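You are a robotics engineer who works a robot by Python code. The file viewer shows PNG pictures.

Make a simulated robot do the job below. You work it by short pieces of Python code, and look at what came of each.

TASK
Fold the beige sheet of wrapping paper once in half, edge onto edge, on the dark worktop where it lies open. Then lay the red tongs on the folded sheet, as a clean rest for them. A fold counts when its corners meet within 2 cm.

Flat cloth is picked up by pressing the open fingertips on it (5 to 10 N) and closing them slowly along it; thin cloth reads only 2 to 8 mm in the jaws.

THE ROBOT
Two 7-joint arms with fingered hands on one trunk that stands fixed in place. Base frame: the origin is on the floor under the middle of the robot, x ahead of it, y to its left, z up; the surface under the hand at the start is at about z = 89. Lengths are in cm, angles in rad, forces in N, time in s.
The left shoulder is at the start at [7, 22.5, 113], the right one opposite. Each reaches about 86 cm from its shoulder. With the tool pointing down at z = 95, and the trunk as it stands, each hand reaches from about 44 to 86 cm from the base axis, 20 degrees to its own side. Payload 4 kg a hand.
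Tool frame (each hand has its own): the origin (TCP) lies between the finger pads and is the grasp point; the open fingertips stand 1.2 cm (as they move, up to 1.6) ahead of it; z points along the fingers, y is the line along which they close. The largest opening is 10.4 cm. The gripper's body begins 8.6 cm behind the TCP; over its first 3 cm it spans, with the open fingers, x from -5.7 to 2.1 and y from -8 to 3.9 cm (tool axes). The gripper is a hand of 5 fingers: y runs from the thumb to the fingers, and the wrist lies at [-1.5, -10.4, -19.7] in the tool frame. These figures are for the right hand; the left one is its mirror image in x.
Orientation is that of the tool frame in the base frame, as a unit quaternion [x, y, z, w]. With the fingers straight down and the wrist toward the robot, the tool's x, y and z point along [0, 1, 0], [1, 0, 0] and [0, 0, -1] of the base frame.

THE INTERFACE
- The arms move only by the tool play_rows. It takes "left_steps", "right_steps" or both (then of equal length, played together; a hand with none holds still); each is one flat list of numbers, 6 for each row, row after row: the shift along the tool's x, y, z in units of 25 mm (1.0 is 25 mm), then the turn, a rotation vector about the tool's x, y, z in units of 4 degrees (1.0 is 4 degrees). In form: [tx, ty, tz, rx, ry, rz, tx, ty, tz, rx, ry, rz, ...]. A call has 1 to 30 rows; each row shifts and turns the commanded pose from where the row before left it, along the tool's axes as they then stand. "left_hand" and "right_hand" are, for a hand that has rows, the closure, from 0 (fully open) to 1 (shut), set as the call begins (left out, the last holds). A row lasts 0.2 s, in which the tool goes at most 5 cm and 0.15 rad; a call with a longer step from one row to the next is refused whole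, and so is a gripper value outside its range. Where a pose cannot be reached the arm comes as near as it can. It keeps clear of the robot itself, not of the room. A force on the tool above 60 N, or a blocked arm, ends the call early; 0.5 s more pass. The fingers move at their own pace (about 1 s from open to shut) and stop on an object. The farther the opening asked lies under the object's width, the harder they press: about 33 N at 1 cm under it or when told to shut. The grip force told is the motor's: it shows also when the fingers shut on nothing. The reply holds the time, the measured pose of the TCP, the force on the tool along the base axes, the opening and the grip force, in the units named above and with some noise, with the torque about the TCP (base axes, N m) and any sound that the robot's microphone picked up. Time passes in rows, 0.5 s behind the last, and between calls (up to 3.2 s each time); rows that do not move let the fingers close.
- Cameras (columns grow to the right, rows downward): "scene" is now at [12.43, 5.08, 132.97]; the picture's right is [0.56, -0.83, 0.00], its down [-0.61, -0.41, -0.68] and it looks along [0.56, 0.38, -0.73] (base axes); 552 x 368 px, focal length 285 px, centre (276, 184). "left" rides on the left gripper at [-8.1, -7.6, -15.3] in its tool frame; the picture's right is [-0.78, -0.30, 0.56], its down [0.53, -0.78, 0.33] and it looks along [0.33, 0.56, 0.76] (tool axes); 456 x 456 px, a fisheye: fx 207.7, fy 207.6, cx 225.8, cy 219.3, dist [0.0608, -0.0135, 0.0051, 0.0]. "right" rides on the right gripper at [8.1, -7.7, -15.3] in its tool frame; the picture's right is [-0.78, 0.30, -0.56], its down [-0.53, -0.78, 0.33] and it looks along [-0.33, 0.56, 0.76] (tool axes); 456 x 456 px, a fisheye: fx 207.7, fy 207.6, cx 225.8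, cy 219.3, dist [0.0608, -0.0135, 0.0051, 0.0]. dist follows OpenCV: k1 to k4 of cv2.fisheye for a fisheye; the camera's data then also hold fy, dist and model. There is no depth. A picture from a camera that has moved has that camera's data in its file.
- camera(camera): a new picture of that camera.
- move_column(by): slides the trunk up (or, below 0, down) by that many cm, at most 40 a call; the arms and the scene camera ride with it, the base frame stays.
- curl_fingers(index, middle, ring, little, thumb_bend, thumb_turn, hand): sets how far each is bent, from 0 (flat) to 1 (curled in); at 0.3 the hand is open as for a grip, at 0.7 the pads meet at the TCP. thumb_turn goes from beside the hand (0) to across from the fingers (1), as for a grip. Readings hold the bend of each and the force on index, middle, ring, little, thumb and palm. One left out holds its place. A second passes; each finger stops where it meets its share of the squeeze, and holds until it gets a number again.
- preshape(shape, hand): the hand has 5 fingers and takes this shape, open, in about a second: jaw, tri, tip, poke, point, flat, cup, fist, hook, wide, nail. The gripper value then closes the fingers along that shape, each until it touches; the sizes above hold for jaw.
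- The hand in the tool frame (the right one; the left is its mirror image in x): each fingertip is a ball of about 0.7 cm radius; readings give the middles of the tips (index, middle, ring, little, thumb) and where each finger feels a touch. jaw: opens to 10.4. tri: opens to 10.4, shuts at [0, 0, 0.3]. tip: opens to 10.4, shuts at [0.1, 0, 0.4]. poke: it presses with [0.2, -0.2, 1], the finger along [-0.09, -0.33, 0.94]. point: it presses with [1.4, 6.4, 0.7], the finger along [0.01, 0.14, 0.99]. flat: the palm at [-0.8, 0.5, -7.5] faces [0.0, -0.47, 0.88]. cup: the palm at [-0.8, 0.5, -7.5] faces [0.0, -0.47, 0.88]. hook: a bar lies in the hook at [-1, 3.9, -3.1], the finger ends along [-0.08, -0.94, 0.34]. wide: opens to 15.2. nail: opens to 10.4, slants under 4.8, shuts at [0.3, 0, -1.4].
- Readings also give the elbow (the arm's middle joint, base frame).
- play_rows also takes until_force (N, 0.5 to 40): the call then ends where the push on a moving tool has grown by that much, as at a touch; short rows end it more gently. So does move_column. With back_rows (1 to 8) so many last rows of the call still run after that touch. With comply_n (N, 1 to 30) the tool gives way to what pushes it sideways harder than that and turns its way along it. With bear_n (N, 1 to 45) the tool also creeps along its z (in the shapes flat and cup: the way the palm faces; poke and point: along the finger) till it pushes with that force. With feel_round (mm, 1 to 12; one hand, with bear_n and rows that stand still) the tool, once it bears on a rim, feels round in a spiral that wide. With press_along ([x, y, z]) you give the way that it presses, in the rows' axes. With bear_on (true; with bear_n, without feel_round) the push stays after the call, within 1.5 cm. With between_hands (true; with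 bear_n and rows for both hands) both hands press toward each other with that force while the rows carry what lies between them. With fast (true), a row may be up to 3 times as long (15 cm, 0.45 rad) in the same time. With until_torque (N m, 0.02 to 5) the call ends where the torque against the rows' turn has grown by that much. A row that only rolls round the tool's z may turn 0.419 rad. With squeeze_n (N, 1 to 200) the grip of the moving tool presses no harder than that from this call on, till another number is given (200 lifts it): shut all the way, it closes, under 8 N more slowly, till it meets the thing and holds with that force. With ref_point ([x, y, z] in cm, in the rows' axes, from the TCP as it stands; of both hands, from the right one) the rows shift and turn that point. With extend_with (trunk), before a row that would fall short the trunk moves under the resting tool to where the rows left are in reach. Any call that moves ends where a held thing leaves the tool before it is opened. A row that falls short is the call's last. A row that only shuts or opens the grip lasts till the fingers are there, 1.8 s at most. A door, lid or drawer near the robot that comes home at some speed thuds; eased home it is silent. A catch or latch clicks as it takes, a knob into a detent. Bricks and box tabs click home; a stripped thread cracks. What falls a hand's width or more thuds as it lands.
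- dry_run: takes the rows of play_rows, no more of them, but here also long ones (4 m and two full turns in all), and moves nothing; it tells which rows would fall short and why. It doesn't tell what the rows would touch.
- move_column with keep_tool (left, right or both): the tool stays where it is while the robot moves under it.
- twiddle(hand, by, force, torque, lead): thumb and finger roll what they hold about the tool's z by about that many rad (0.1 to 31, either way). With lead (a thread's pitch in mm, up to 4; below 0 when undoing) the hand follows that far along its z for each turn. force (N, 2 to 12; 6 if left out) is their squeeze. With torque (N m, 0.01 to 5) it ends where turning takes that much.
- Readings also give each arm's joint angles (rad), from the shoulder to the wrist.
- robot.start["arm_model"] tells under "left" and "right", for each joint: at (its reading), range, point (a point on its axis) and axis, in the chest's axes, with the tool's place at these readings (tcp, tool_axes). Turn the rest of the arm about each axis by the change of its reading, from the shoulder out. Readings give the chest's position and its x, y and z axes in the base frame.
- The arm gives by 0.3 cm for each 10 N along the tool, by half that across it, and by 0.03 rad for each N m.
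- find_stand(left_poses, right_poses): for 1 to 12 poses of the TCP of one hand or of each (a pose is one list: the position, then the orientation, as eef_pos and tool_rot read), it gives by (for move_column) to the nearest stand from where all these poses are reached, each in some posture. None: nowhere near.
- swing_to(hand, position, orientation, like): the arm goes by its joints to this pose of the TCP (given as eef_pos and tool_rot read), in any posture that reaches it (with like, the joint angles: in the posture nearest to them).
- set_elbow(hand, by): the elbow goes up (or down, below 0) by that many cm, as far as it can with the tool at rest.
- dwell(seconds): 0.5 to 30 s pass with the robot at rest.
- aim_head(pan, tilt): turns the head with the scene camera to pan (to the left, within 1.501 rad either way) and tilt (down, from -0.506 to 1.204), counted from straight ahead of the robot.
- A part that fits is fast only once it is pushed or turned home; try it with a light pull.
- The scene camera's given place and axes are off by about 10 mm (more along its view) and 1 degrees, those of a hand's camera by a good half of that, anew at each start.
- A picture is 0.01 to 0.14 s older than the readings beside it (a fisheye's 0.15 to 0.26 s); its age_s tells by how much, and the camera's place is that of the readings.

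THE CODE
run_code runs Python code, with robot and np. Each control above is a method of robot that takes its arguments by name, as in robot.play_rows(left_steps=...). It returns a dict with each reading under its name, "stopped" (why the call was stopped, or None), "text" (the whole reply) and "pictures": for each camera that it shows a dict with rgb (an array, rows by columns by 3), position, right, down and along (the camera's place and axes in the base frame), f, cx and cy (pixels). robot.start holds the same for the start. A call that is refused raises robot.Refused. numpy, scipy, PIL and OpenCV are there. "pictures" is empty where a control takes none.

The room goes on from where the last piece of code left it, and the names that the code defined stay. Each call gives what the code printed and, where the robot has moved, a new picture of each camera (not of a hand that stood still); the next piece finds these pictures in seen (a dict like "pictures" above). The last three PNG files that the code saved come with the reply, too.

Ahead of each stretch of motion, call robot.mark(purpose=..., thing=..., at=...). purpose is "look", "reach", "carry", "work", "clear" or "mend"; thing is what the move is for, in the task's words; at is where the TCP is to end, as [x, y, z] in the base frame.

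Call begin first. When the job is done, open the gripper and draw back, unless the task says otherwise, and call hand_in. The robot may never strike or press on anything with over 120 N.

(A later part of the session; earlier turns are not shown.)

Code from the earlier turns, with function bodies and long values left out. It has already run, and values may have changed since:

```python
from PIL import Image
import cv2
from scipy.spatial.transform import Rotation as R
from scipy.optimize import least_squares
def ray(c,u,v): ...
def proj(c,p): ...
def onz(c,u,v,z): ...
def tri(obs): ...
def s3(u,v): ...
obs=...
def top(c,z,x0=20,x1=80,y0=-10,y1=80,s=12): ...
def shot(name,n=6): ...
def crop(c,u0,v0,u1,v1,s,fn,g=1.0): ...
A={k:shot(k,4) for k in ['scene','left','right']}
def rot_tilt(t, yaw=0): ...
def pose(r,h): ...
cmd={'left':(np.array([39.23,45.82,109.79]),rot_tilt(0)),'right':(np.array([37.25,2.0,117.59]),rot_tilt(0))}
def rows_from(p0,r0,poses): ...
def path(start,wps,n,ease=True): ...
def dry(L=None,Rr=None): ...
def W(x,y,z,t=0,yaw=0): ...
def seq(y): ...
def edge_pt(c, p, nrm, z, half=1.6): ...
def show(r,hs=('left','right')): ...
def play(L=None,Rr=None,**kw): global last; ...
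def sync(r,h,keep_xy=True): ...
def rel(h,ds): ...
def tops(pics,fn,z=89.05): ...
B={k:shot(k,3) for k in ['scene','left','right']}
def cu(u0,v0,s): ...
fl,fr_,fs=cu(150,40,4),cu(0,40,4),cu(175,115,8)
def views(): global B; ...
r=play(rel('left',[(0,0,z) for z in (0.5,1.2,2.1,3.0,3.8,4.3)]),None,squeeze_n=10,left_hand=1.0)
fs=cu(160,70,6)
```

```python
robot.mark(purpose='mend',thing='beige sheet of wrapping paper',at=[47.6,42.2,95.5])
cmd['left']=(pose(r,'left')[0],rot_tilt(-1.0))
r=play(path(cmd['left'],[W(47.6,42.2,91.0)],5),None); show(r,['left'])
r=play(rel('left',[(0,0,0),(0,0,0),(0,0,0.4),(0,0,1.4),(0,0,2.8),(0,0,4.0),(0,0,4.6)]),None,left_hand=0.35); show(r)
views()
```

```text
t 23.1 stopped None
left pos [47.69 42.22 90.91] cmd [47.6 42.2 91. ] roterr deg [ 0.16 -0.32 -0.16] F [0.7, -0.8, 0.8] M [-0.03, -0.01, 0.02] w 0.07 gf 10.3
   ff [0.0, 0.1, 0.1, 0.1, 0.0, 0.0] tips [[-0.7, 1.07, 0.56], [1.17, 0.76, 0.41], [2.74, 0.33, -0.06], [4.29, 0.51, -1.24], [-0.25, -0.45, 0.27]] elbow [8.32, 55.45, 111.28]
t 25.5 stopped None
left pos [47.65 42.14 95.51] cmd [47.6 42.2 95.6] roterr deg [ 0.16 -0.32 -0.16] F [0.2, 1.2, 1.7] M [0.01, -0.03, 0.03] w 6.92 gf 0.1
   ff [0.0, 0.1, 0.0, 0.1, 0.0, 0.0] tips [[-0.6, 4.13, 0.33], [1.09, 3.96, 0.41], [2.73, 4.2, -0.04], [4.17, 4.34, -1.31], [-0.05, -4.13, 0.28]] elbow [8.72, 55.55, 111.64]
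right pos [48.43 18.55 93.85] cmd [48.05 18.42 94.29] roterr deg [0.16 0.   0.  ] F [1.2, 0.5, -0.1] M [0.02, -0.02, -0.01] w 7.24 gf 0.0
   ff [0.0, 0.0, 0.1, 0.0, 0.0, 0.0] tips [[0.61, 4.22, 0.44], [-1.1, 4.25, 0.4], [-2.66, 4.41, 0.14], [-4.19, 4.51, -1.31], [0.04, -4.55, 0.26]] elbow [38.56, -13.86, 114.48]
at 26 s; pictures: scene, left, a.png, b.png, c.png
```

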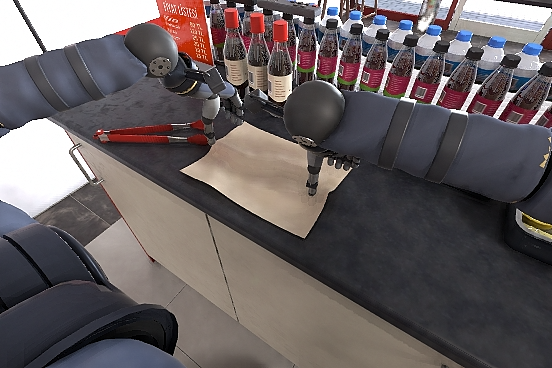

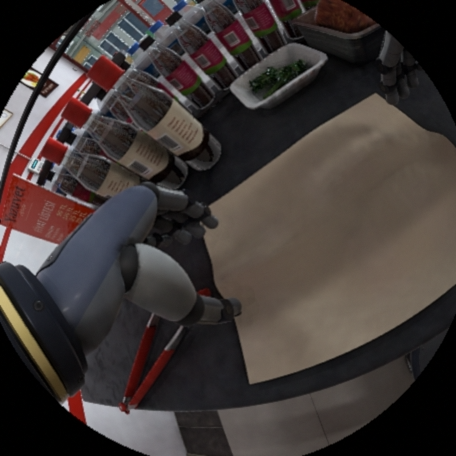

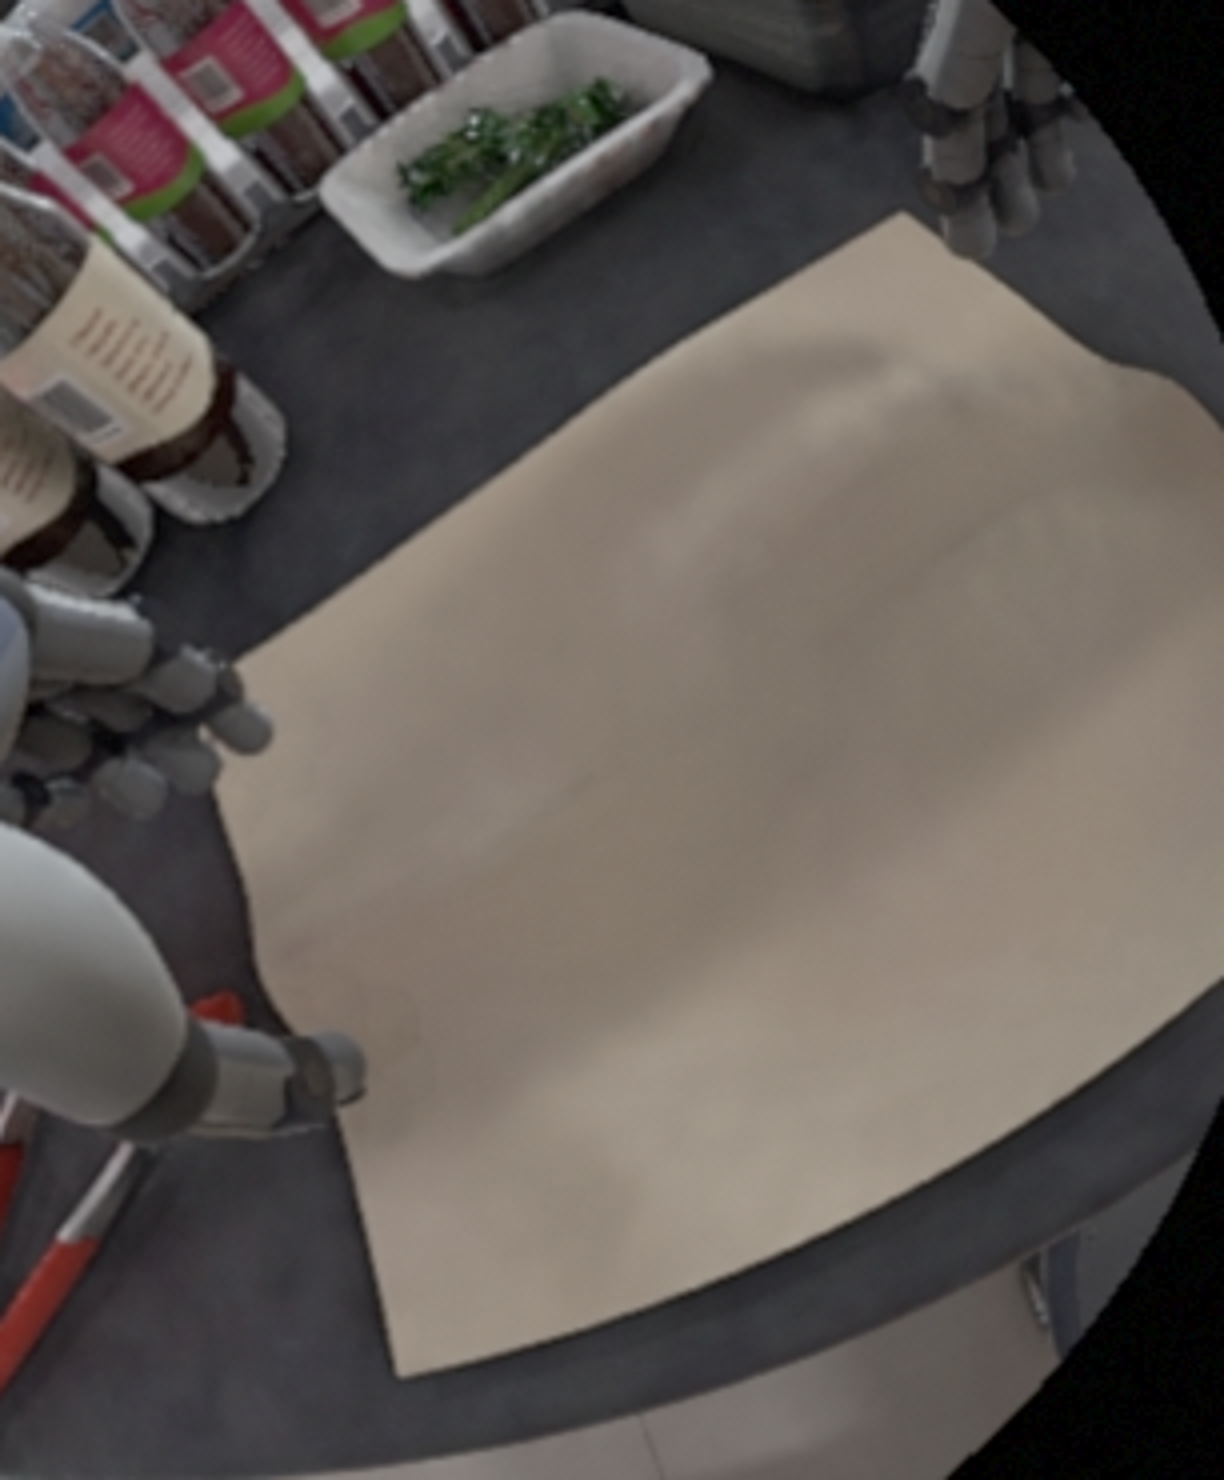

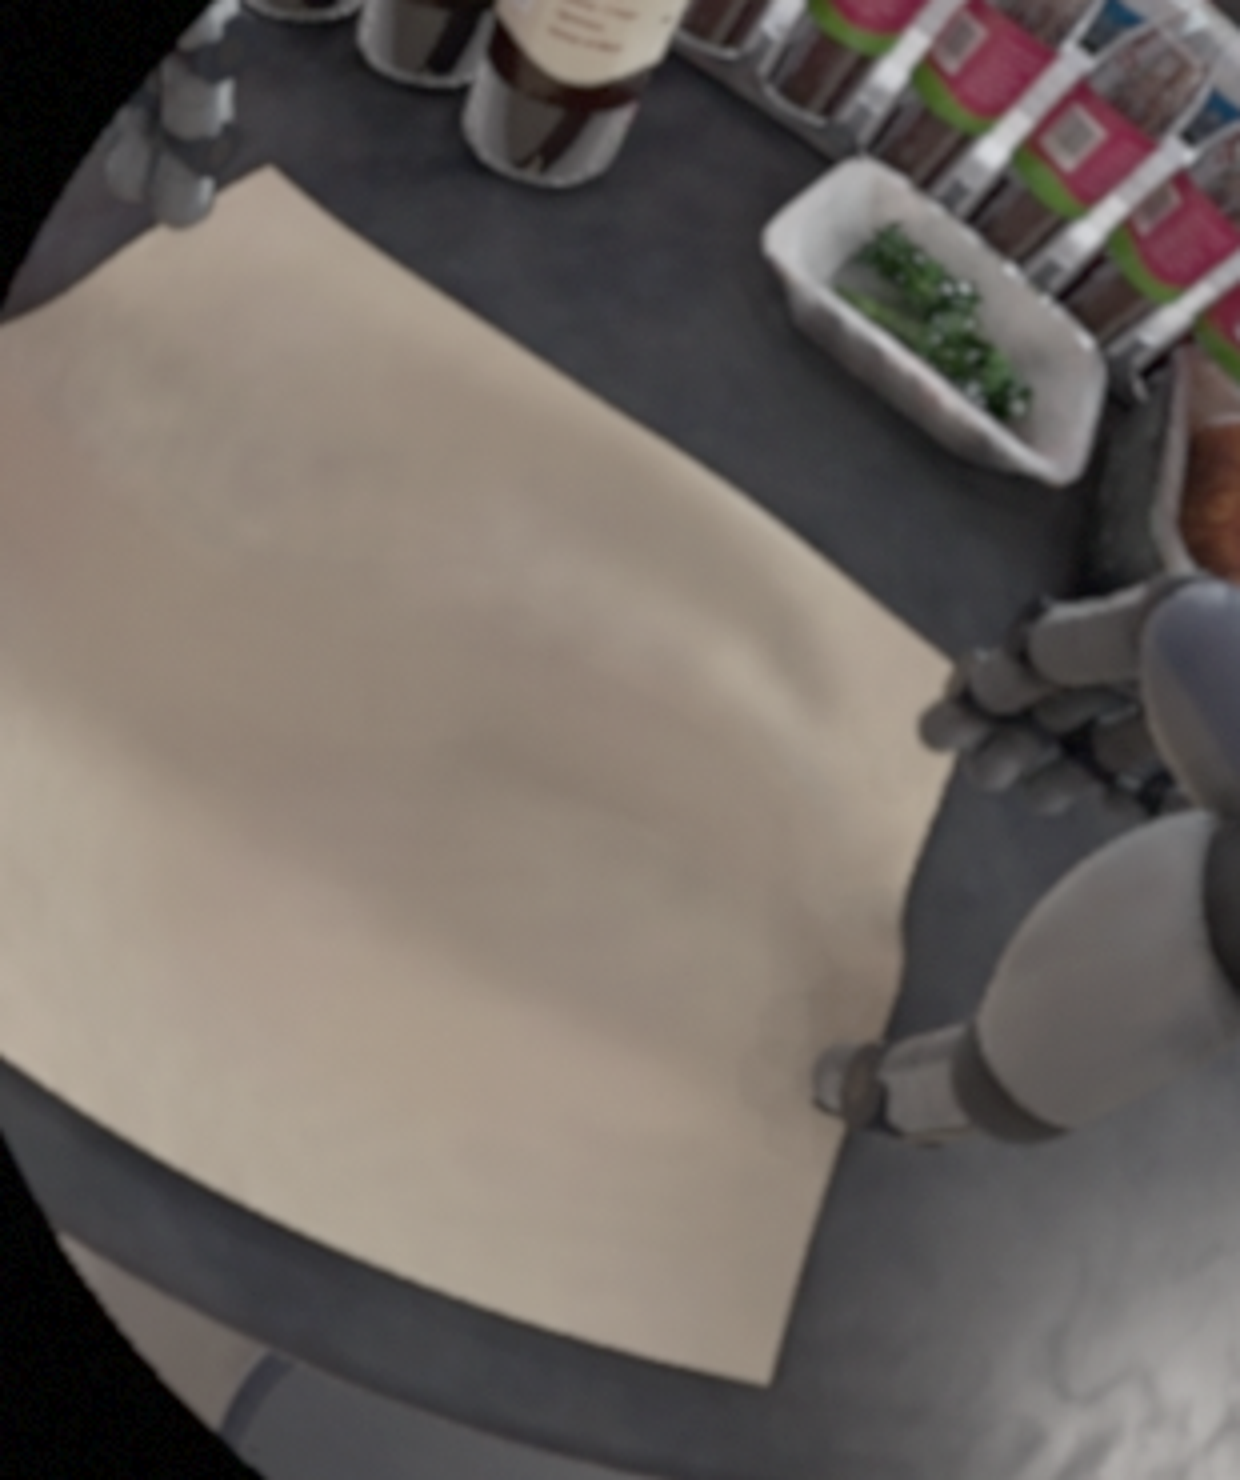

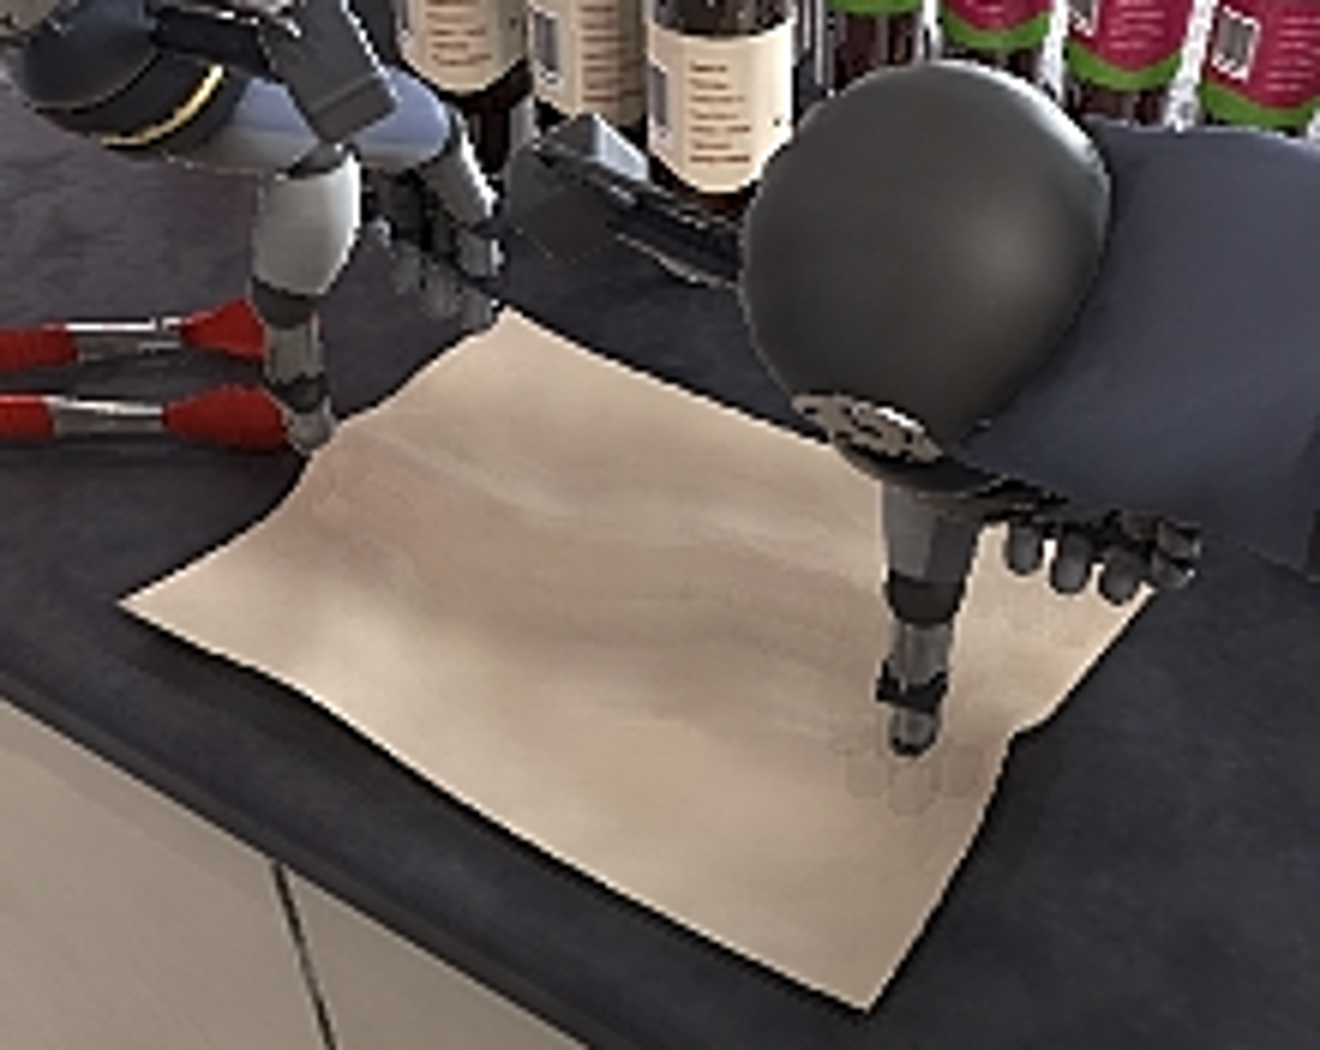

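```python
B={k:shot(k,5) for k in ['scene','left','right']}
B1=B; r1=r
def tips(r,h):
    p,q=pose(r,h); return p+q.apply(np.array(r[h+'_fingertips']))
def overlay(c,u0,v0,u1,v1,s,balls=(),pts=(),g=0.6,rad=0.7):
    a=c['rgb'][v0:v1,u0:u1].astype(np.float32)/255
    im=np.array(Image.fromarray((255*a**g).astype(np.uint8)).resize(((u1-u0)*s,(v1-v0)*s),Image.BICUBIC))
    f=lambda uv:(int(round((uv[0]-u0+0.5)*s-0.5)),int(round((uv[1]-v0+0.5)*s-0.5)))
    for b in balls:
        d=b-c['position']; d/=np.linalg.norm(d); e1=np.cross(d,[0,0,1.]); e1/=np.linalg.norm(e1); e2=np.cross(d,e1)
        ring=[f(proj(c,b+rad*(np.cos(t)*e1+np.sin(t)*e2))) for t in np.linspace(0,2*np.pi,30)]
        cv2.polylines(im,[np.array(ring,np.int32)],True,(0,255,0),1)
    for p in pts: cv2.circle(im,f(proj(c,np.array(p,float))),3,(0,255,255),-1)
    return im
tb=list(tips(r,'left'))+list(tips(r,'right'))
Image.fromarray(np.hstack([overlay(B['left'],165,190,265,340,7,tb),overlay(B['left'],356,20,456,170,7,tb)])).save('a.png')
Image.fromarray(np.hstack([overlay(B['right'],185,190,285,340,7,tb),overlay(B['right'],0,20,100,170,7,tb)])).save('b.png')
Image.fromarray(overlay(B['scene'],190,100,370,210,8,tb,g=0.8)).save('c.png')
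```

```text
at 26 s; pictures: a.png, b.png, c.png
```

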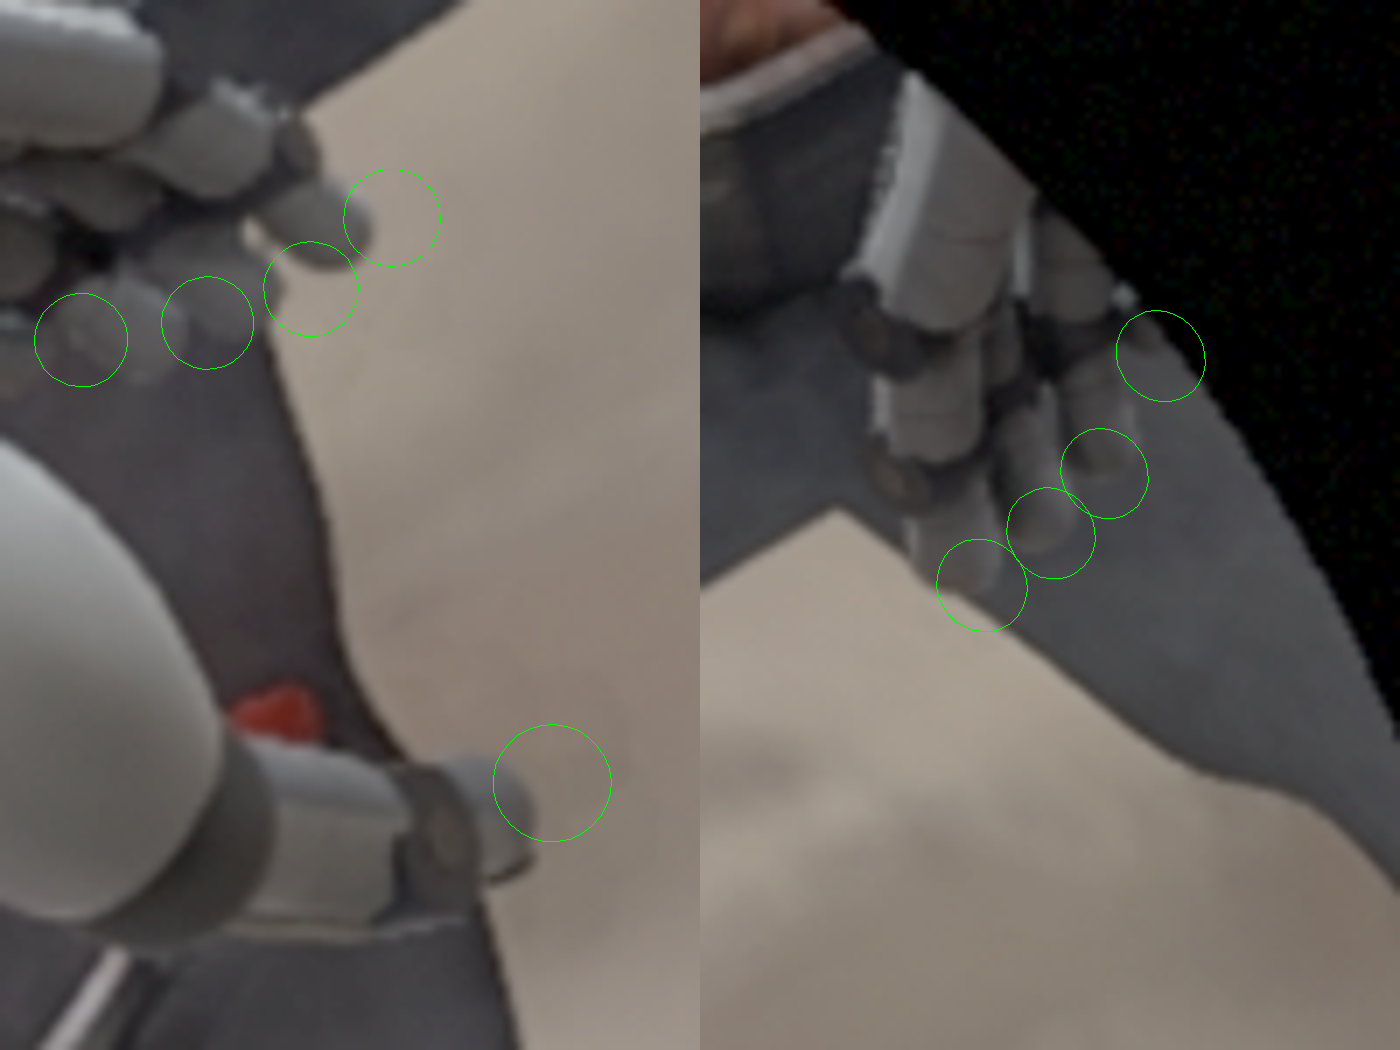

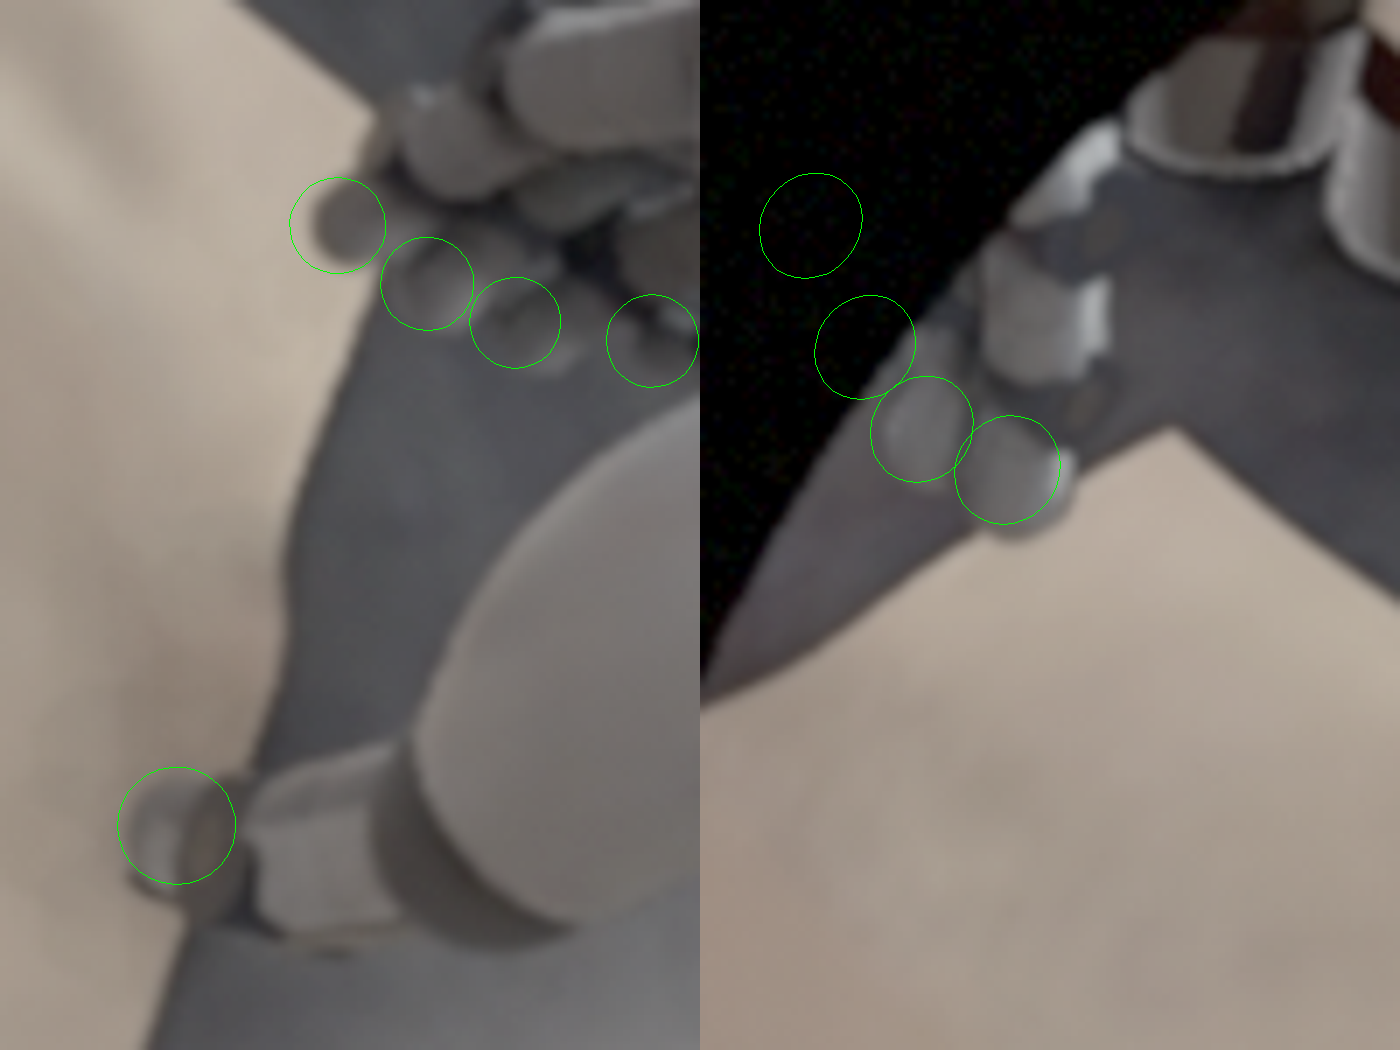

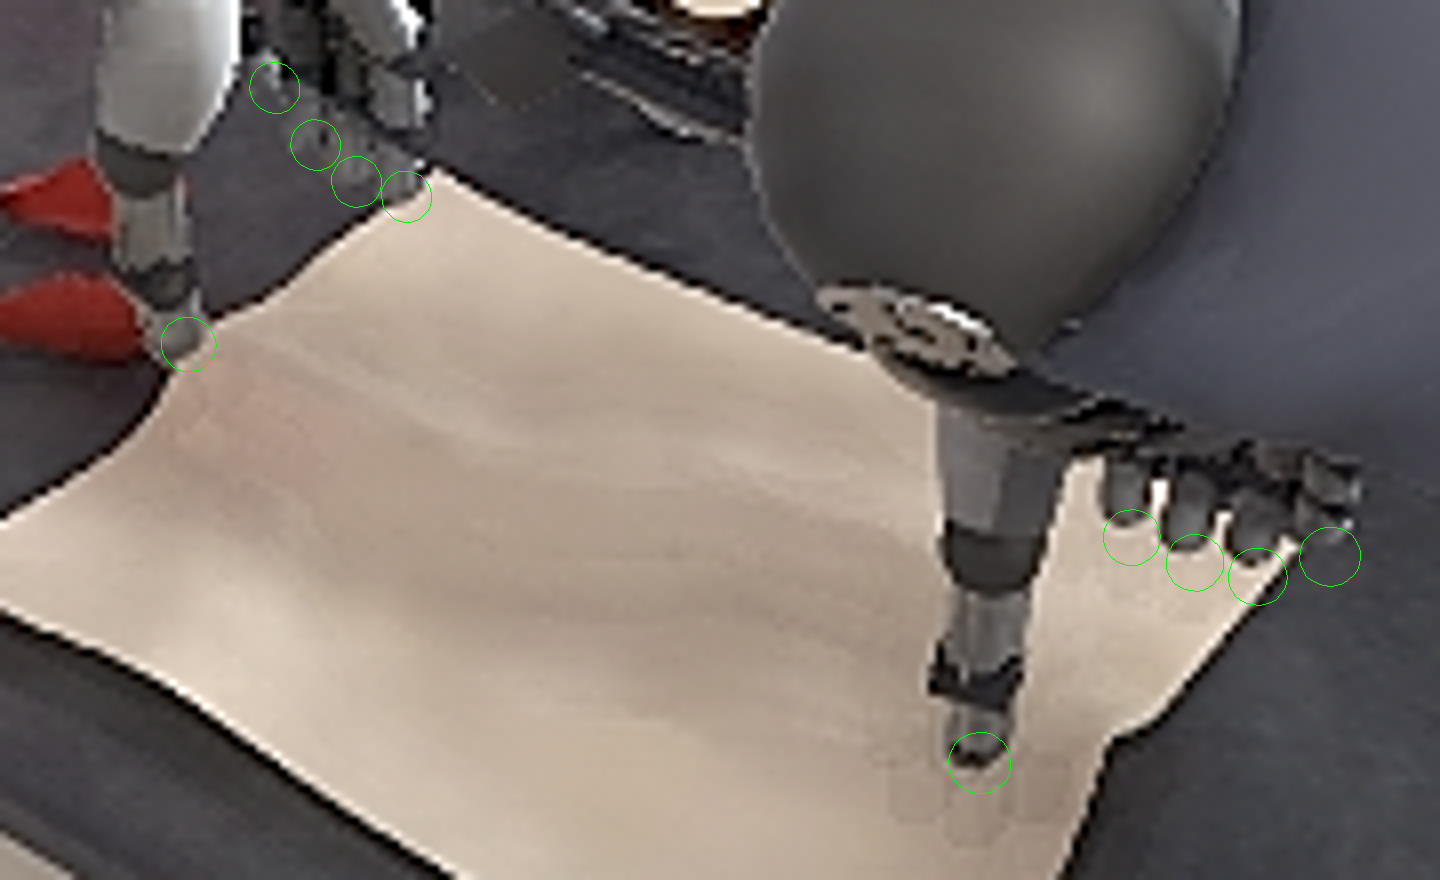

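```python
def corr(c,x):
    M=np.stack([c['right'],c['down'],c['along']],1)
    M2=M@R.from_rotvec(np.radians(x[3:6])).as_matrix()
    d=dict(c); d['position']=c['position']+M@x[:3]; d['right'],d['down'],d['along']=M2.T
    return d
tl,tr=tips(r1,'left'),tips(r1,'right')
known=[('left',cu(165,190,7)(325,222),tl[0]),('left',cu(165,190,7)(480,822),tl[4]),
('left',cu(356,20,7)(255,552),tr[0]),('left',cu(356,20,7)(338,512),tr[1]),('left',cu(356,20,7)(398,438),tr[2]),
('right',cu(185,190,7)(357,225),tr[0]),('right',cu(185,190,7)(183,845),tr[4]),('right',cu(0,20,7)(320,488),tl[0]),('right',cu(0,20,7)(235,438),tl[1])]
f8=cu(190,100,8)
known+=[('scene',f8(178,338),tl[4]),('scene',f8(402,182),tl[0]),('scene',f8(980,738),tr[4]),('scene',f8(1127,500),tr[0]),('scene',f8(1190,525),tr[1]),('scene',f8(1255,538),tr[2])]
cur={'NL':{'scene':fs(117,603),'left':fl(398,1379)},'NR':{'scene':fs(869,1014),'right':fr_(771,1388)},
'FL':{'scene':fs(509,307),'right':fr_(273,163)},'FR':{'left':fl(904,209)}}
names=['scene','left','right']; ck=['FL','FR','NR','NL']
def res(x):
    cx={n:x[6*i:6*i+6] for i,n in enumerate(names)}; o=[]
    for n,uv,p in known: o+=list((proj(corr(B1[n],cx[n]),p)-uv)/2.0)
    x0,x1,y0,y1=x[18:22]; rect={'FL':(x1,y1),'FR':(x1,y0),'NR':(x0,y0),'NL':(x0,y1)}
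    for k in ck:
        for n,uv in obs[k].items(): o+=list((proj(corr(A[n],cx[n]),np.r_[rect[k],89.1])-s3(*uv))/0.6)
    for i,k in enumerate(['NL','NR','FL']):
        for n,uv in cur[k].items(): o+=list((proj(corr(B1[n],cx[n]),x[22+3*i:25+3*i])-uv)/0.6)
    for n in names:
        s=1.0 if n=='scene' else 0.6
        o+=list(cx[n]/s)
    return np.array(o)
x=np.r_[np.zeros(18),36.2,60.2,18,48.4,36,45,89.5,36,15,89.5,59,46,89.5]
sol=least_squares(res,x); x=sol.x
print(np.sqrt(np.mean(sol.fun**2)),x[:18].reshape(3,6),x[18:22],x[22:].reshape(3,3),sep='\n')
CX={n:x[6*i:6*i+6] for i,n in enumerate(names)}
_shot=shot
def shot(name,n=3): return corr(_shot(name,n),CX[name])
Ac={n:corr(A[n],CX[n]) for n in names}; B={n:corr(B1[n],CX[n]) for n in names}
print('FR',onz(B['left'],*cur['FR']['left'],89.2))
for k in ['tipN','tipF','ring']: print(k,tri([(Ac[c],*s3(*uv)) for c,uv in obs[k].items()]))
Image.fromarray(np.vstack([top(B['left'],89.05,28,64,10,60,14),top(B['right'],89.05,28,64,10,60,14)])).save('b.png')
Image.fromarray(top(B['scene'],89.05,28,64,10,80,16)).save('a.png')
```

```text
0.42118081646547995
[[-0.36  0.63 -0.23  0.04  0.37  0.69]
 [ 0.91 -0.29  0.55 -0.57  0.01  0.01]
 [-0.13 -0.2  -0.05 -0.   -0.1  -0.28]]
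[36.15 59.63 17.99 47.98]
[[36.14 45.96 90.62]
 [36.52 15.7  89.95]
 [60.26 47.45 88.43]]
FR [58.52 16.16 89.2 ]
tipN (array([47.81, 47.52, 90.23]), [array([-0.3,  0.1]), array([0.1, 0.1]), array([-0. , -0.3])])
tipF (array([52.98, 51.5 , 90.3 ]), [array([-0.2, -0. ]), array([ 0.3, -0.3]), array([0.3, 0.2])])
ring (array([32.93, 71.15, 90.79]), [array([0.7, 0.1]), array([-0.4,  0.6])])
at 26 s; pictures: b.png, a.png
```

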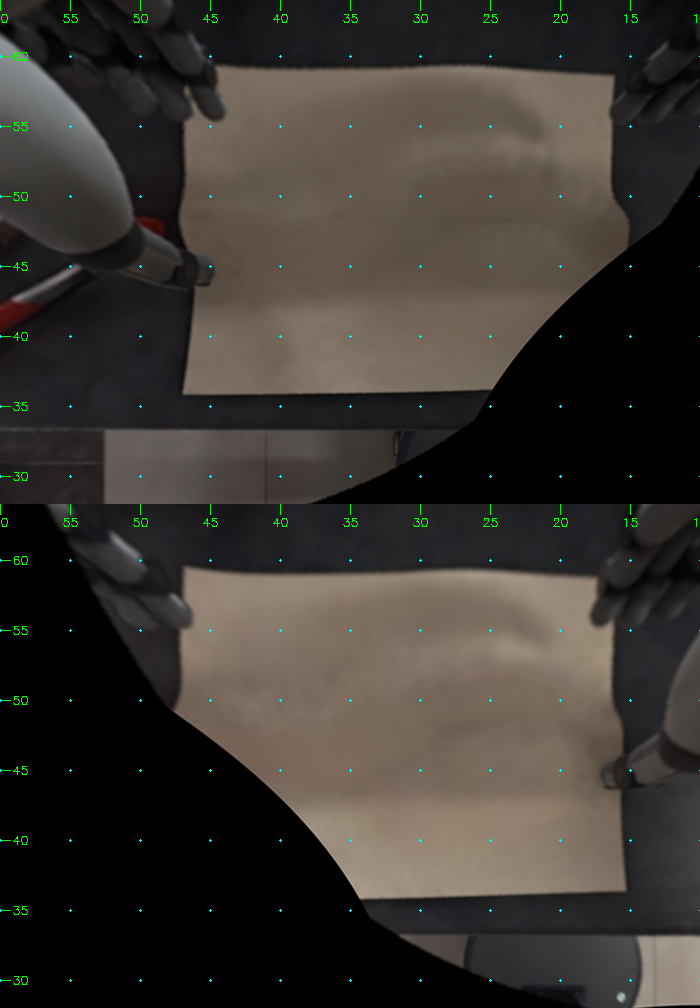

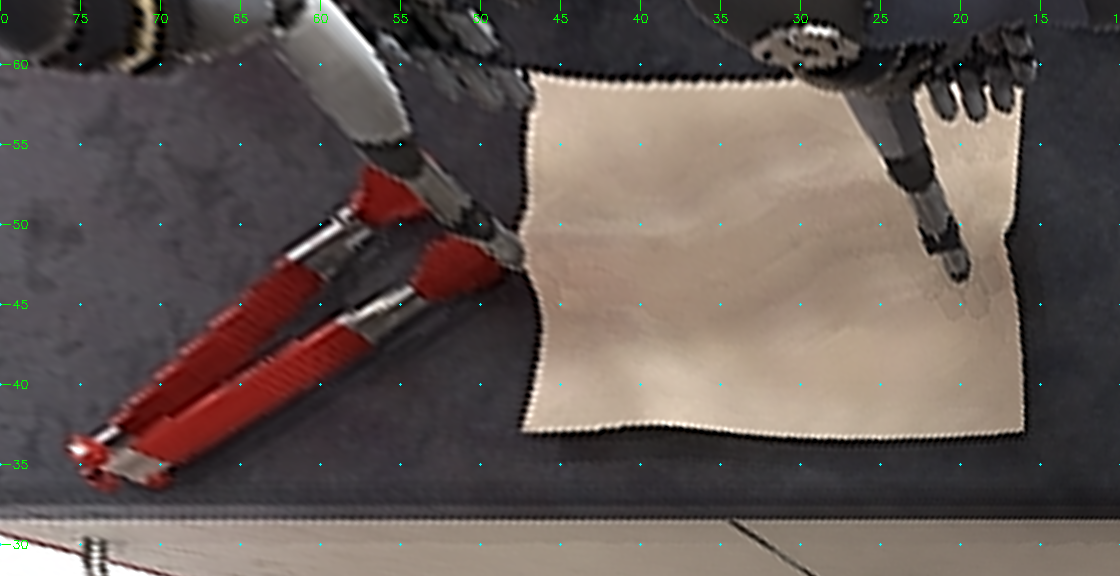

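```python
def edge3d(cams,y,x0,zs=np.arange(88.6,93,0.1),n=(-1,0)):
    best=None
    for z in zs:
        e=[edge_pt(c,(x0,y),n,z,2.4) for c in cams]
        if any(q is None for q in e): continue
        d=abs(e[0][0]-e[1][0])
        if best is None or d<best[0]: best=(d,e[0][0],z)
    return None if best is None else np.array([best[1],y,best[2],best[0]])
for y in (44,41,38,35,32,29): print('L',edge3d([B['scene'],B['left']],y,36.3))
for y in (32,29,26,23,20): print('R',edge3d([B['scene'],B['right']],y,36.3))
cmd['left']=(pose(r,'left')[0],rot_tilt(0)); cmd['right']=(pose(r,'right')[0],rot_tilt(0))
for up in (0,8,14):
  for t in (35,28):
    s=[W(41,39,96.5-up,15),W(35.3,35,93-up,t),W(35.8,35,91.6-up,t),W(38.1,35,91.6-up,t),W(42,35,98-up,20),W(48,35,100-up,0),W(52,35,96-up,-20),W(53,35,90.3-up,-25)]
    print(up,t,dry(s,None).split('fingertips')[0])
  print(up,dry(None,[W(54,18,94-up,0,35),W(56.6,17.6,90.1-up,0,55),W(53,17.6,90.1-up,0,55),W(55,13,92-up,0,55),W(49,19,97-up,0,30),W(49,19,90.2-up,0,30)]).split('fingertips')[0])
```

```text
L [36.18 44.   90.6   0.  ]
L [36.19 41.   90.8   0.06]
L [36.29 38.   91.    0.03]
L [36.27 35.   90.7   0.03]
L [36.23 32.   90.1   0.01]
L [36.24 29.   89.8   0.01]
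R [36.14 32.   90.3   0.02]
R [36.2  29.   89.9   0.04]
R [36.22 26.   89.7   0.01]
R [36.32 23.   89.6   0.04]
R [36.37 20.   89.7   0.02]
0 35 left hand would fall short: row 2, 3, 4, 5 (row 2: joint 4 at its end (1 is at the shoulder); short by 6.1 cm and 0.262 rad; another posture of the arm reaches the last pose; with extend_with the robot looks for a place from which the rows are in reach)
left 
0 28 left hand would fall short: row 2, 3, 4, 5 (row 2: joint 4 at its end (1 is at the shoulder); short by 5.8 cm and 0.157 rad; another posture of the arm reaches the last pose; with extend_with the robot looks for a place from which the rows are in reach)
left 
0 every row is in reach
right 
8 35 every row is in reach
left 
8 28 left hand would fall short: row 2 (row 2: joint 4 at its end (1 is at the shoulder); short by 2.1 cm and 0.052 rad; another posture of the arm reaches the last pose; with extend_with the robot looks for a place from which the rows are in reach)
left 
8 every row is in reach
right 
14 35 every row is in reach
left 
14 28 every row is in reach
left 
14 every row is in reach
right
at 26 s; pictures: scene
```

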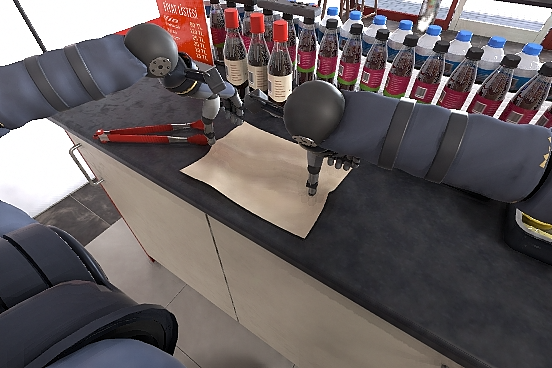

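```python
robot.mark(purpose='reach',thing='beige sheet of wrapping paper',at=[36.5,37.5,92.0])
r=robot.move_column(by=12,keep_tool='both'); show(r); print(r['trunk travel left (down, up)'])
for h in cmd: cmd[h]=pose(r,h)
L=path(cmd['left'],[W(42,39.5,95.8,18),W(37.8,37.8,94.6,32),W(36.5,37.5,92.2,35)],13)
Rr=path(cmd['right'],[W(53.5,18,93.6,0,35),W(56.6,17.7,91.0,0,55)],13)
d=dry(L,Rr); print(d.split('fingertips')[0])
if d.startswith('every'):
    r=play(L,Rr,left_hand=0.65,right_hand=0.92); show(r)
    r=play(None,rel('right',[(0,0,-0.4),(0,0,-0.7),(0,0,-0.8),(0,0,-0.8),(0,0,-0.8)]),bear_n=5); show(r)
def views(box=None):
    global B
    B={k:shot(k,3) for k in ['scene','left','right']}
    crop(B['left'],100,60,456,420,3,'a.png',0.7); crop(B['right'],0,60,356,420,3,'b.png',0.7)
    uv=proj(B['scene'],np.array([47,31,92.])).astype(int)
    crop(B['scene'],max(0,uv[0]-110),max(0,uv[1]-90),uv[0]+110,uv[1]+80,6,'c.png',1.0)
views()
```

```text
t 27.7 stopped None
left pos [47.78 42.25 95.4 ] cmd [47.65 42.14 95.51] roterr deg [ 0.16 -0.32 -0.16] F [0.2, 0.9, -0.8] M [0.01, -0.02, -0.02] w 6.92 gf 0.0
   ff [0.1, 0.0, 0.0, 0.0, 0.1, 0.1] tips [[-0.6, 4.13, 0.33], [1.09, 3.96, 0.41], [2.73, 4.2, -0.04], [4.17, 4.34, -1.31], [-0.05, -4.13, 0.28]] elbow [10.71, 55.27, 127.08]
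right pos [48.42 18.55 93.82] cmd [48.43 18.55 93.85] roterr deg [ 0.08 -0.24  0.  ] F [0.0, -0.2, -0.2] M [-0.01, -0.01, 0.01] w 7.24 gf 0.1
   ff [0.1, 0.0, 0.0, 0.0, 0.0, 0.1] tips [[0.61, 4.22, 0.44], [-1.1, 4.25, 0.4], [-2.66, 4.41, 0.14], [-4.19, 4.51, -1.31], [0.04, -4.55, 0.26]] elbow [38.27, -13.7, 119.78]
[-74.4, 19.6]
every row is in reach
left 
t 31.5 stopped None
left pos [36.31 37.48 92.27] cmd [36.5 37.5 92.2] roterr deg [-0.2   0.28  0.11] F [1.2, 0.3, -0.9] M [0.02, -0.01, -0.02] w 3.64 gf 0.0
   ff [0.0, 0.0, 0.0, 0.1, 0.1, 0.0] tips [[-0.64, 2.54, 0.33], [1.12, 2.5, 0.4], [2.66, 2.57, -0.02], [4.15, 2.81, -1.17], [-0.04, -2.67, 0.24]] elbow [-14.31, 40.4, 106.49]
right pos [56.4  17.78 91.16] cmd [56.6 17.7 91. ] roterr deg [ 0.18 -0.18 -0.17] F [-0.3, -0.6, 0.1] M [0.01, -0.02, -0.01] w 0.73 gf 0.1
   ff [0.1, 0.0, 0.0, 0.0, 0.1, 0.0] tips [[0.56, 1.15, 0.39], [-1.11, 1.1, 0.34], [-2.67, 1.21, -0.02], [-4.24, 1.45, -1.23], [0.04, -1.21, 0.3]] elbow [38.72, -19.4, 116.46]
t 33.0 stopped None
left pos [36.18 37.41 92.31] cmd [36.5 37.5 92.2] roterr deg [-0.2   0.28  0.11] F [-0.3, -0.2, -0.1] M [0.0, -0.03, -0.02] w 3.64 gf 0.1
   ff [0.1, 0.1, 0.0, 0.1, 0.0, 0.0] tips [[-0.64, 2.54, 0.33], [1.12, 2.5, 0.4], [2.66, 2.57, -0.02], [4.15, 2.81, -1.17], [-0.04, -2.67, 0.24]] elbow [-14.35, 40.24, 106.88]
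right pos [56.43 17.81 90.18] cmd [56.6 17.7 90.2] roterr deg [-0.07  0.14 -0.17] F [-0.5, -0.9, 5.7] M [-0.04, 0.07, 0.02] w 0.96 gf 0.1
   ff [0.1, 0.0, 0.0, 0.0, 0.8, 0.0] tips [[0.59, 1.18, 0.28], [-1.11, 1.1, 0.34], [-2.67, 1.21, -0.02], [-4.24, 1.45, -1.23], [0.04, -1.21, 0.3]] elbow [38.72, -19.01, 115.97]
at 33 s; pictures: scene, right, left, a.png, b.png, c.png
```

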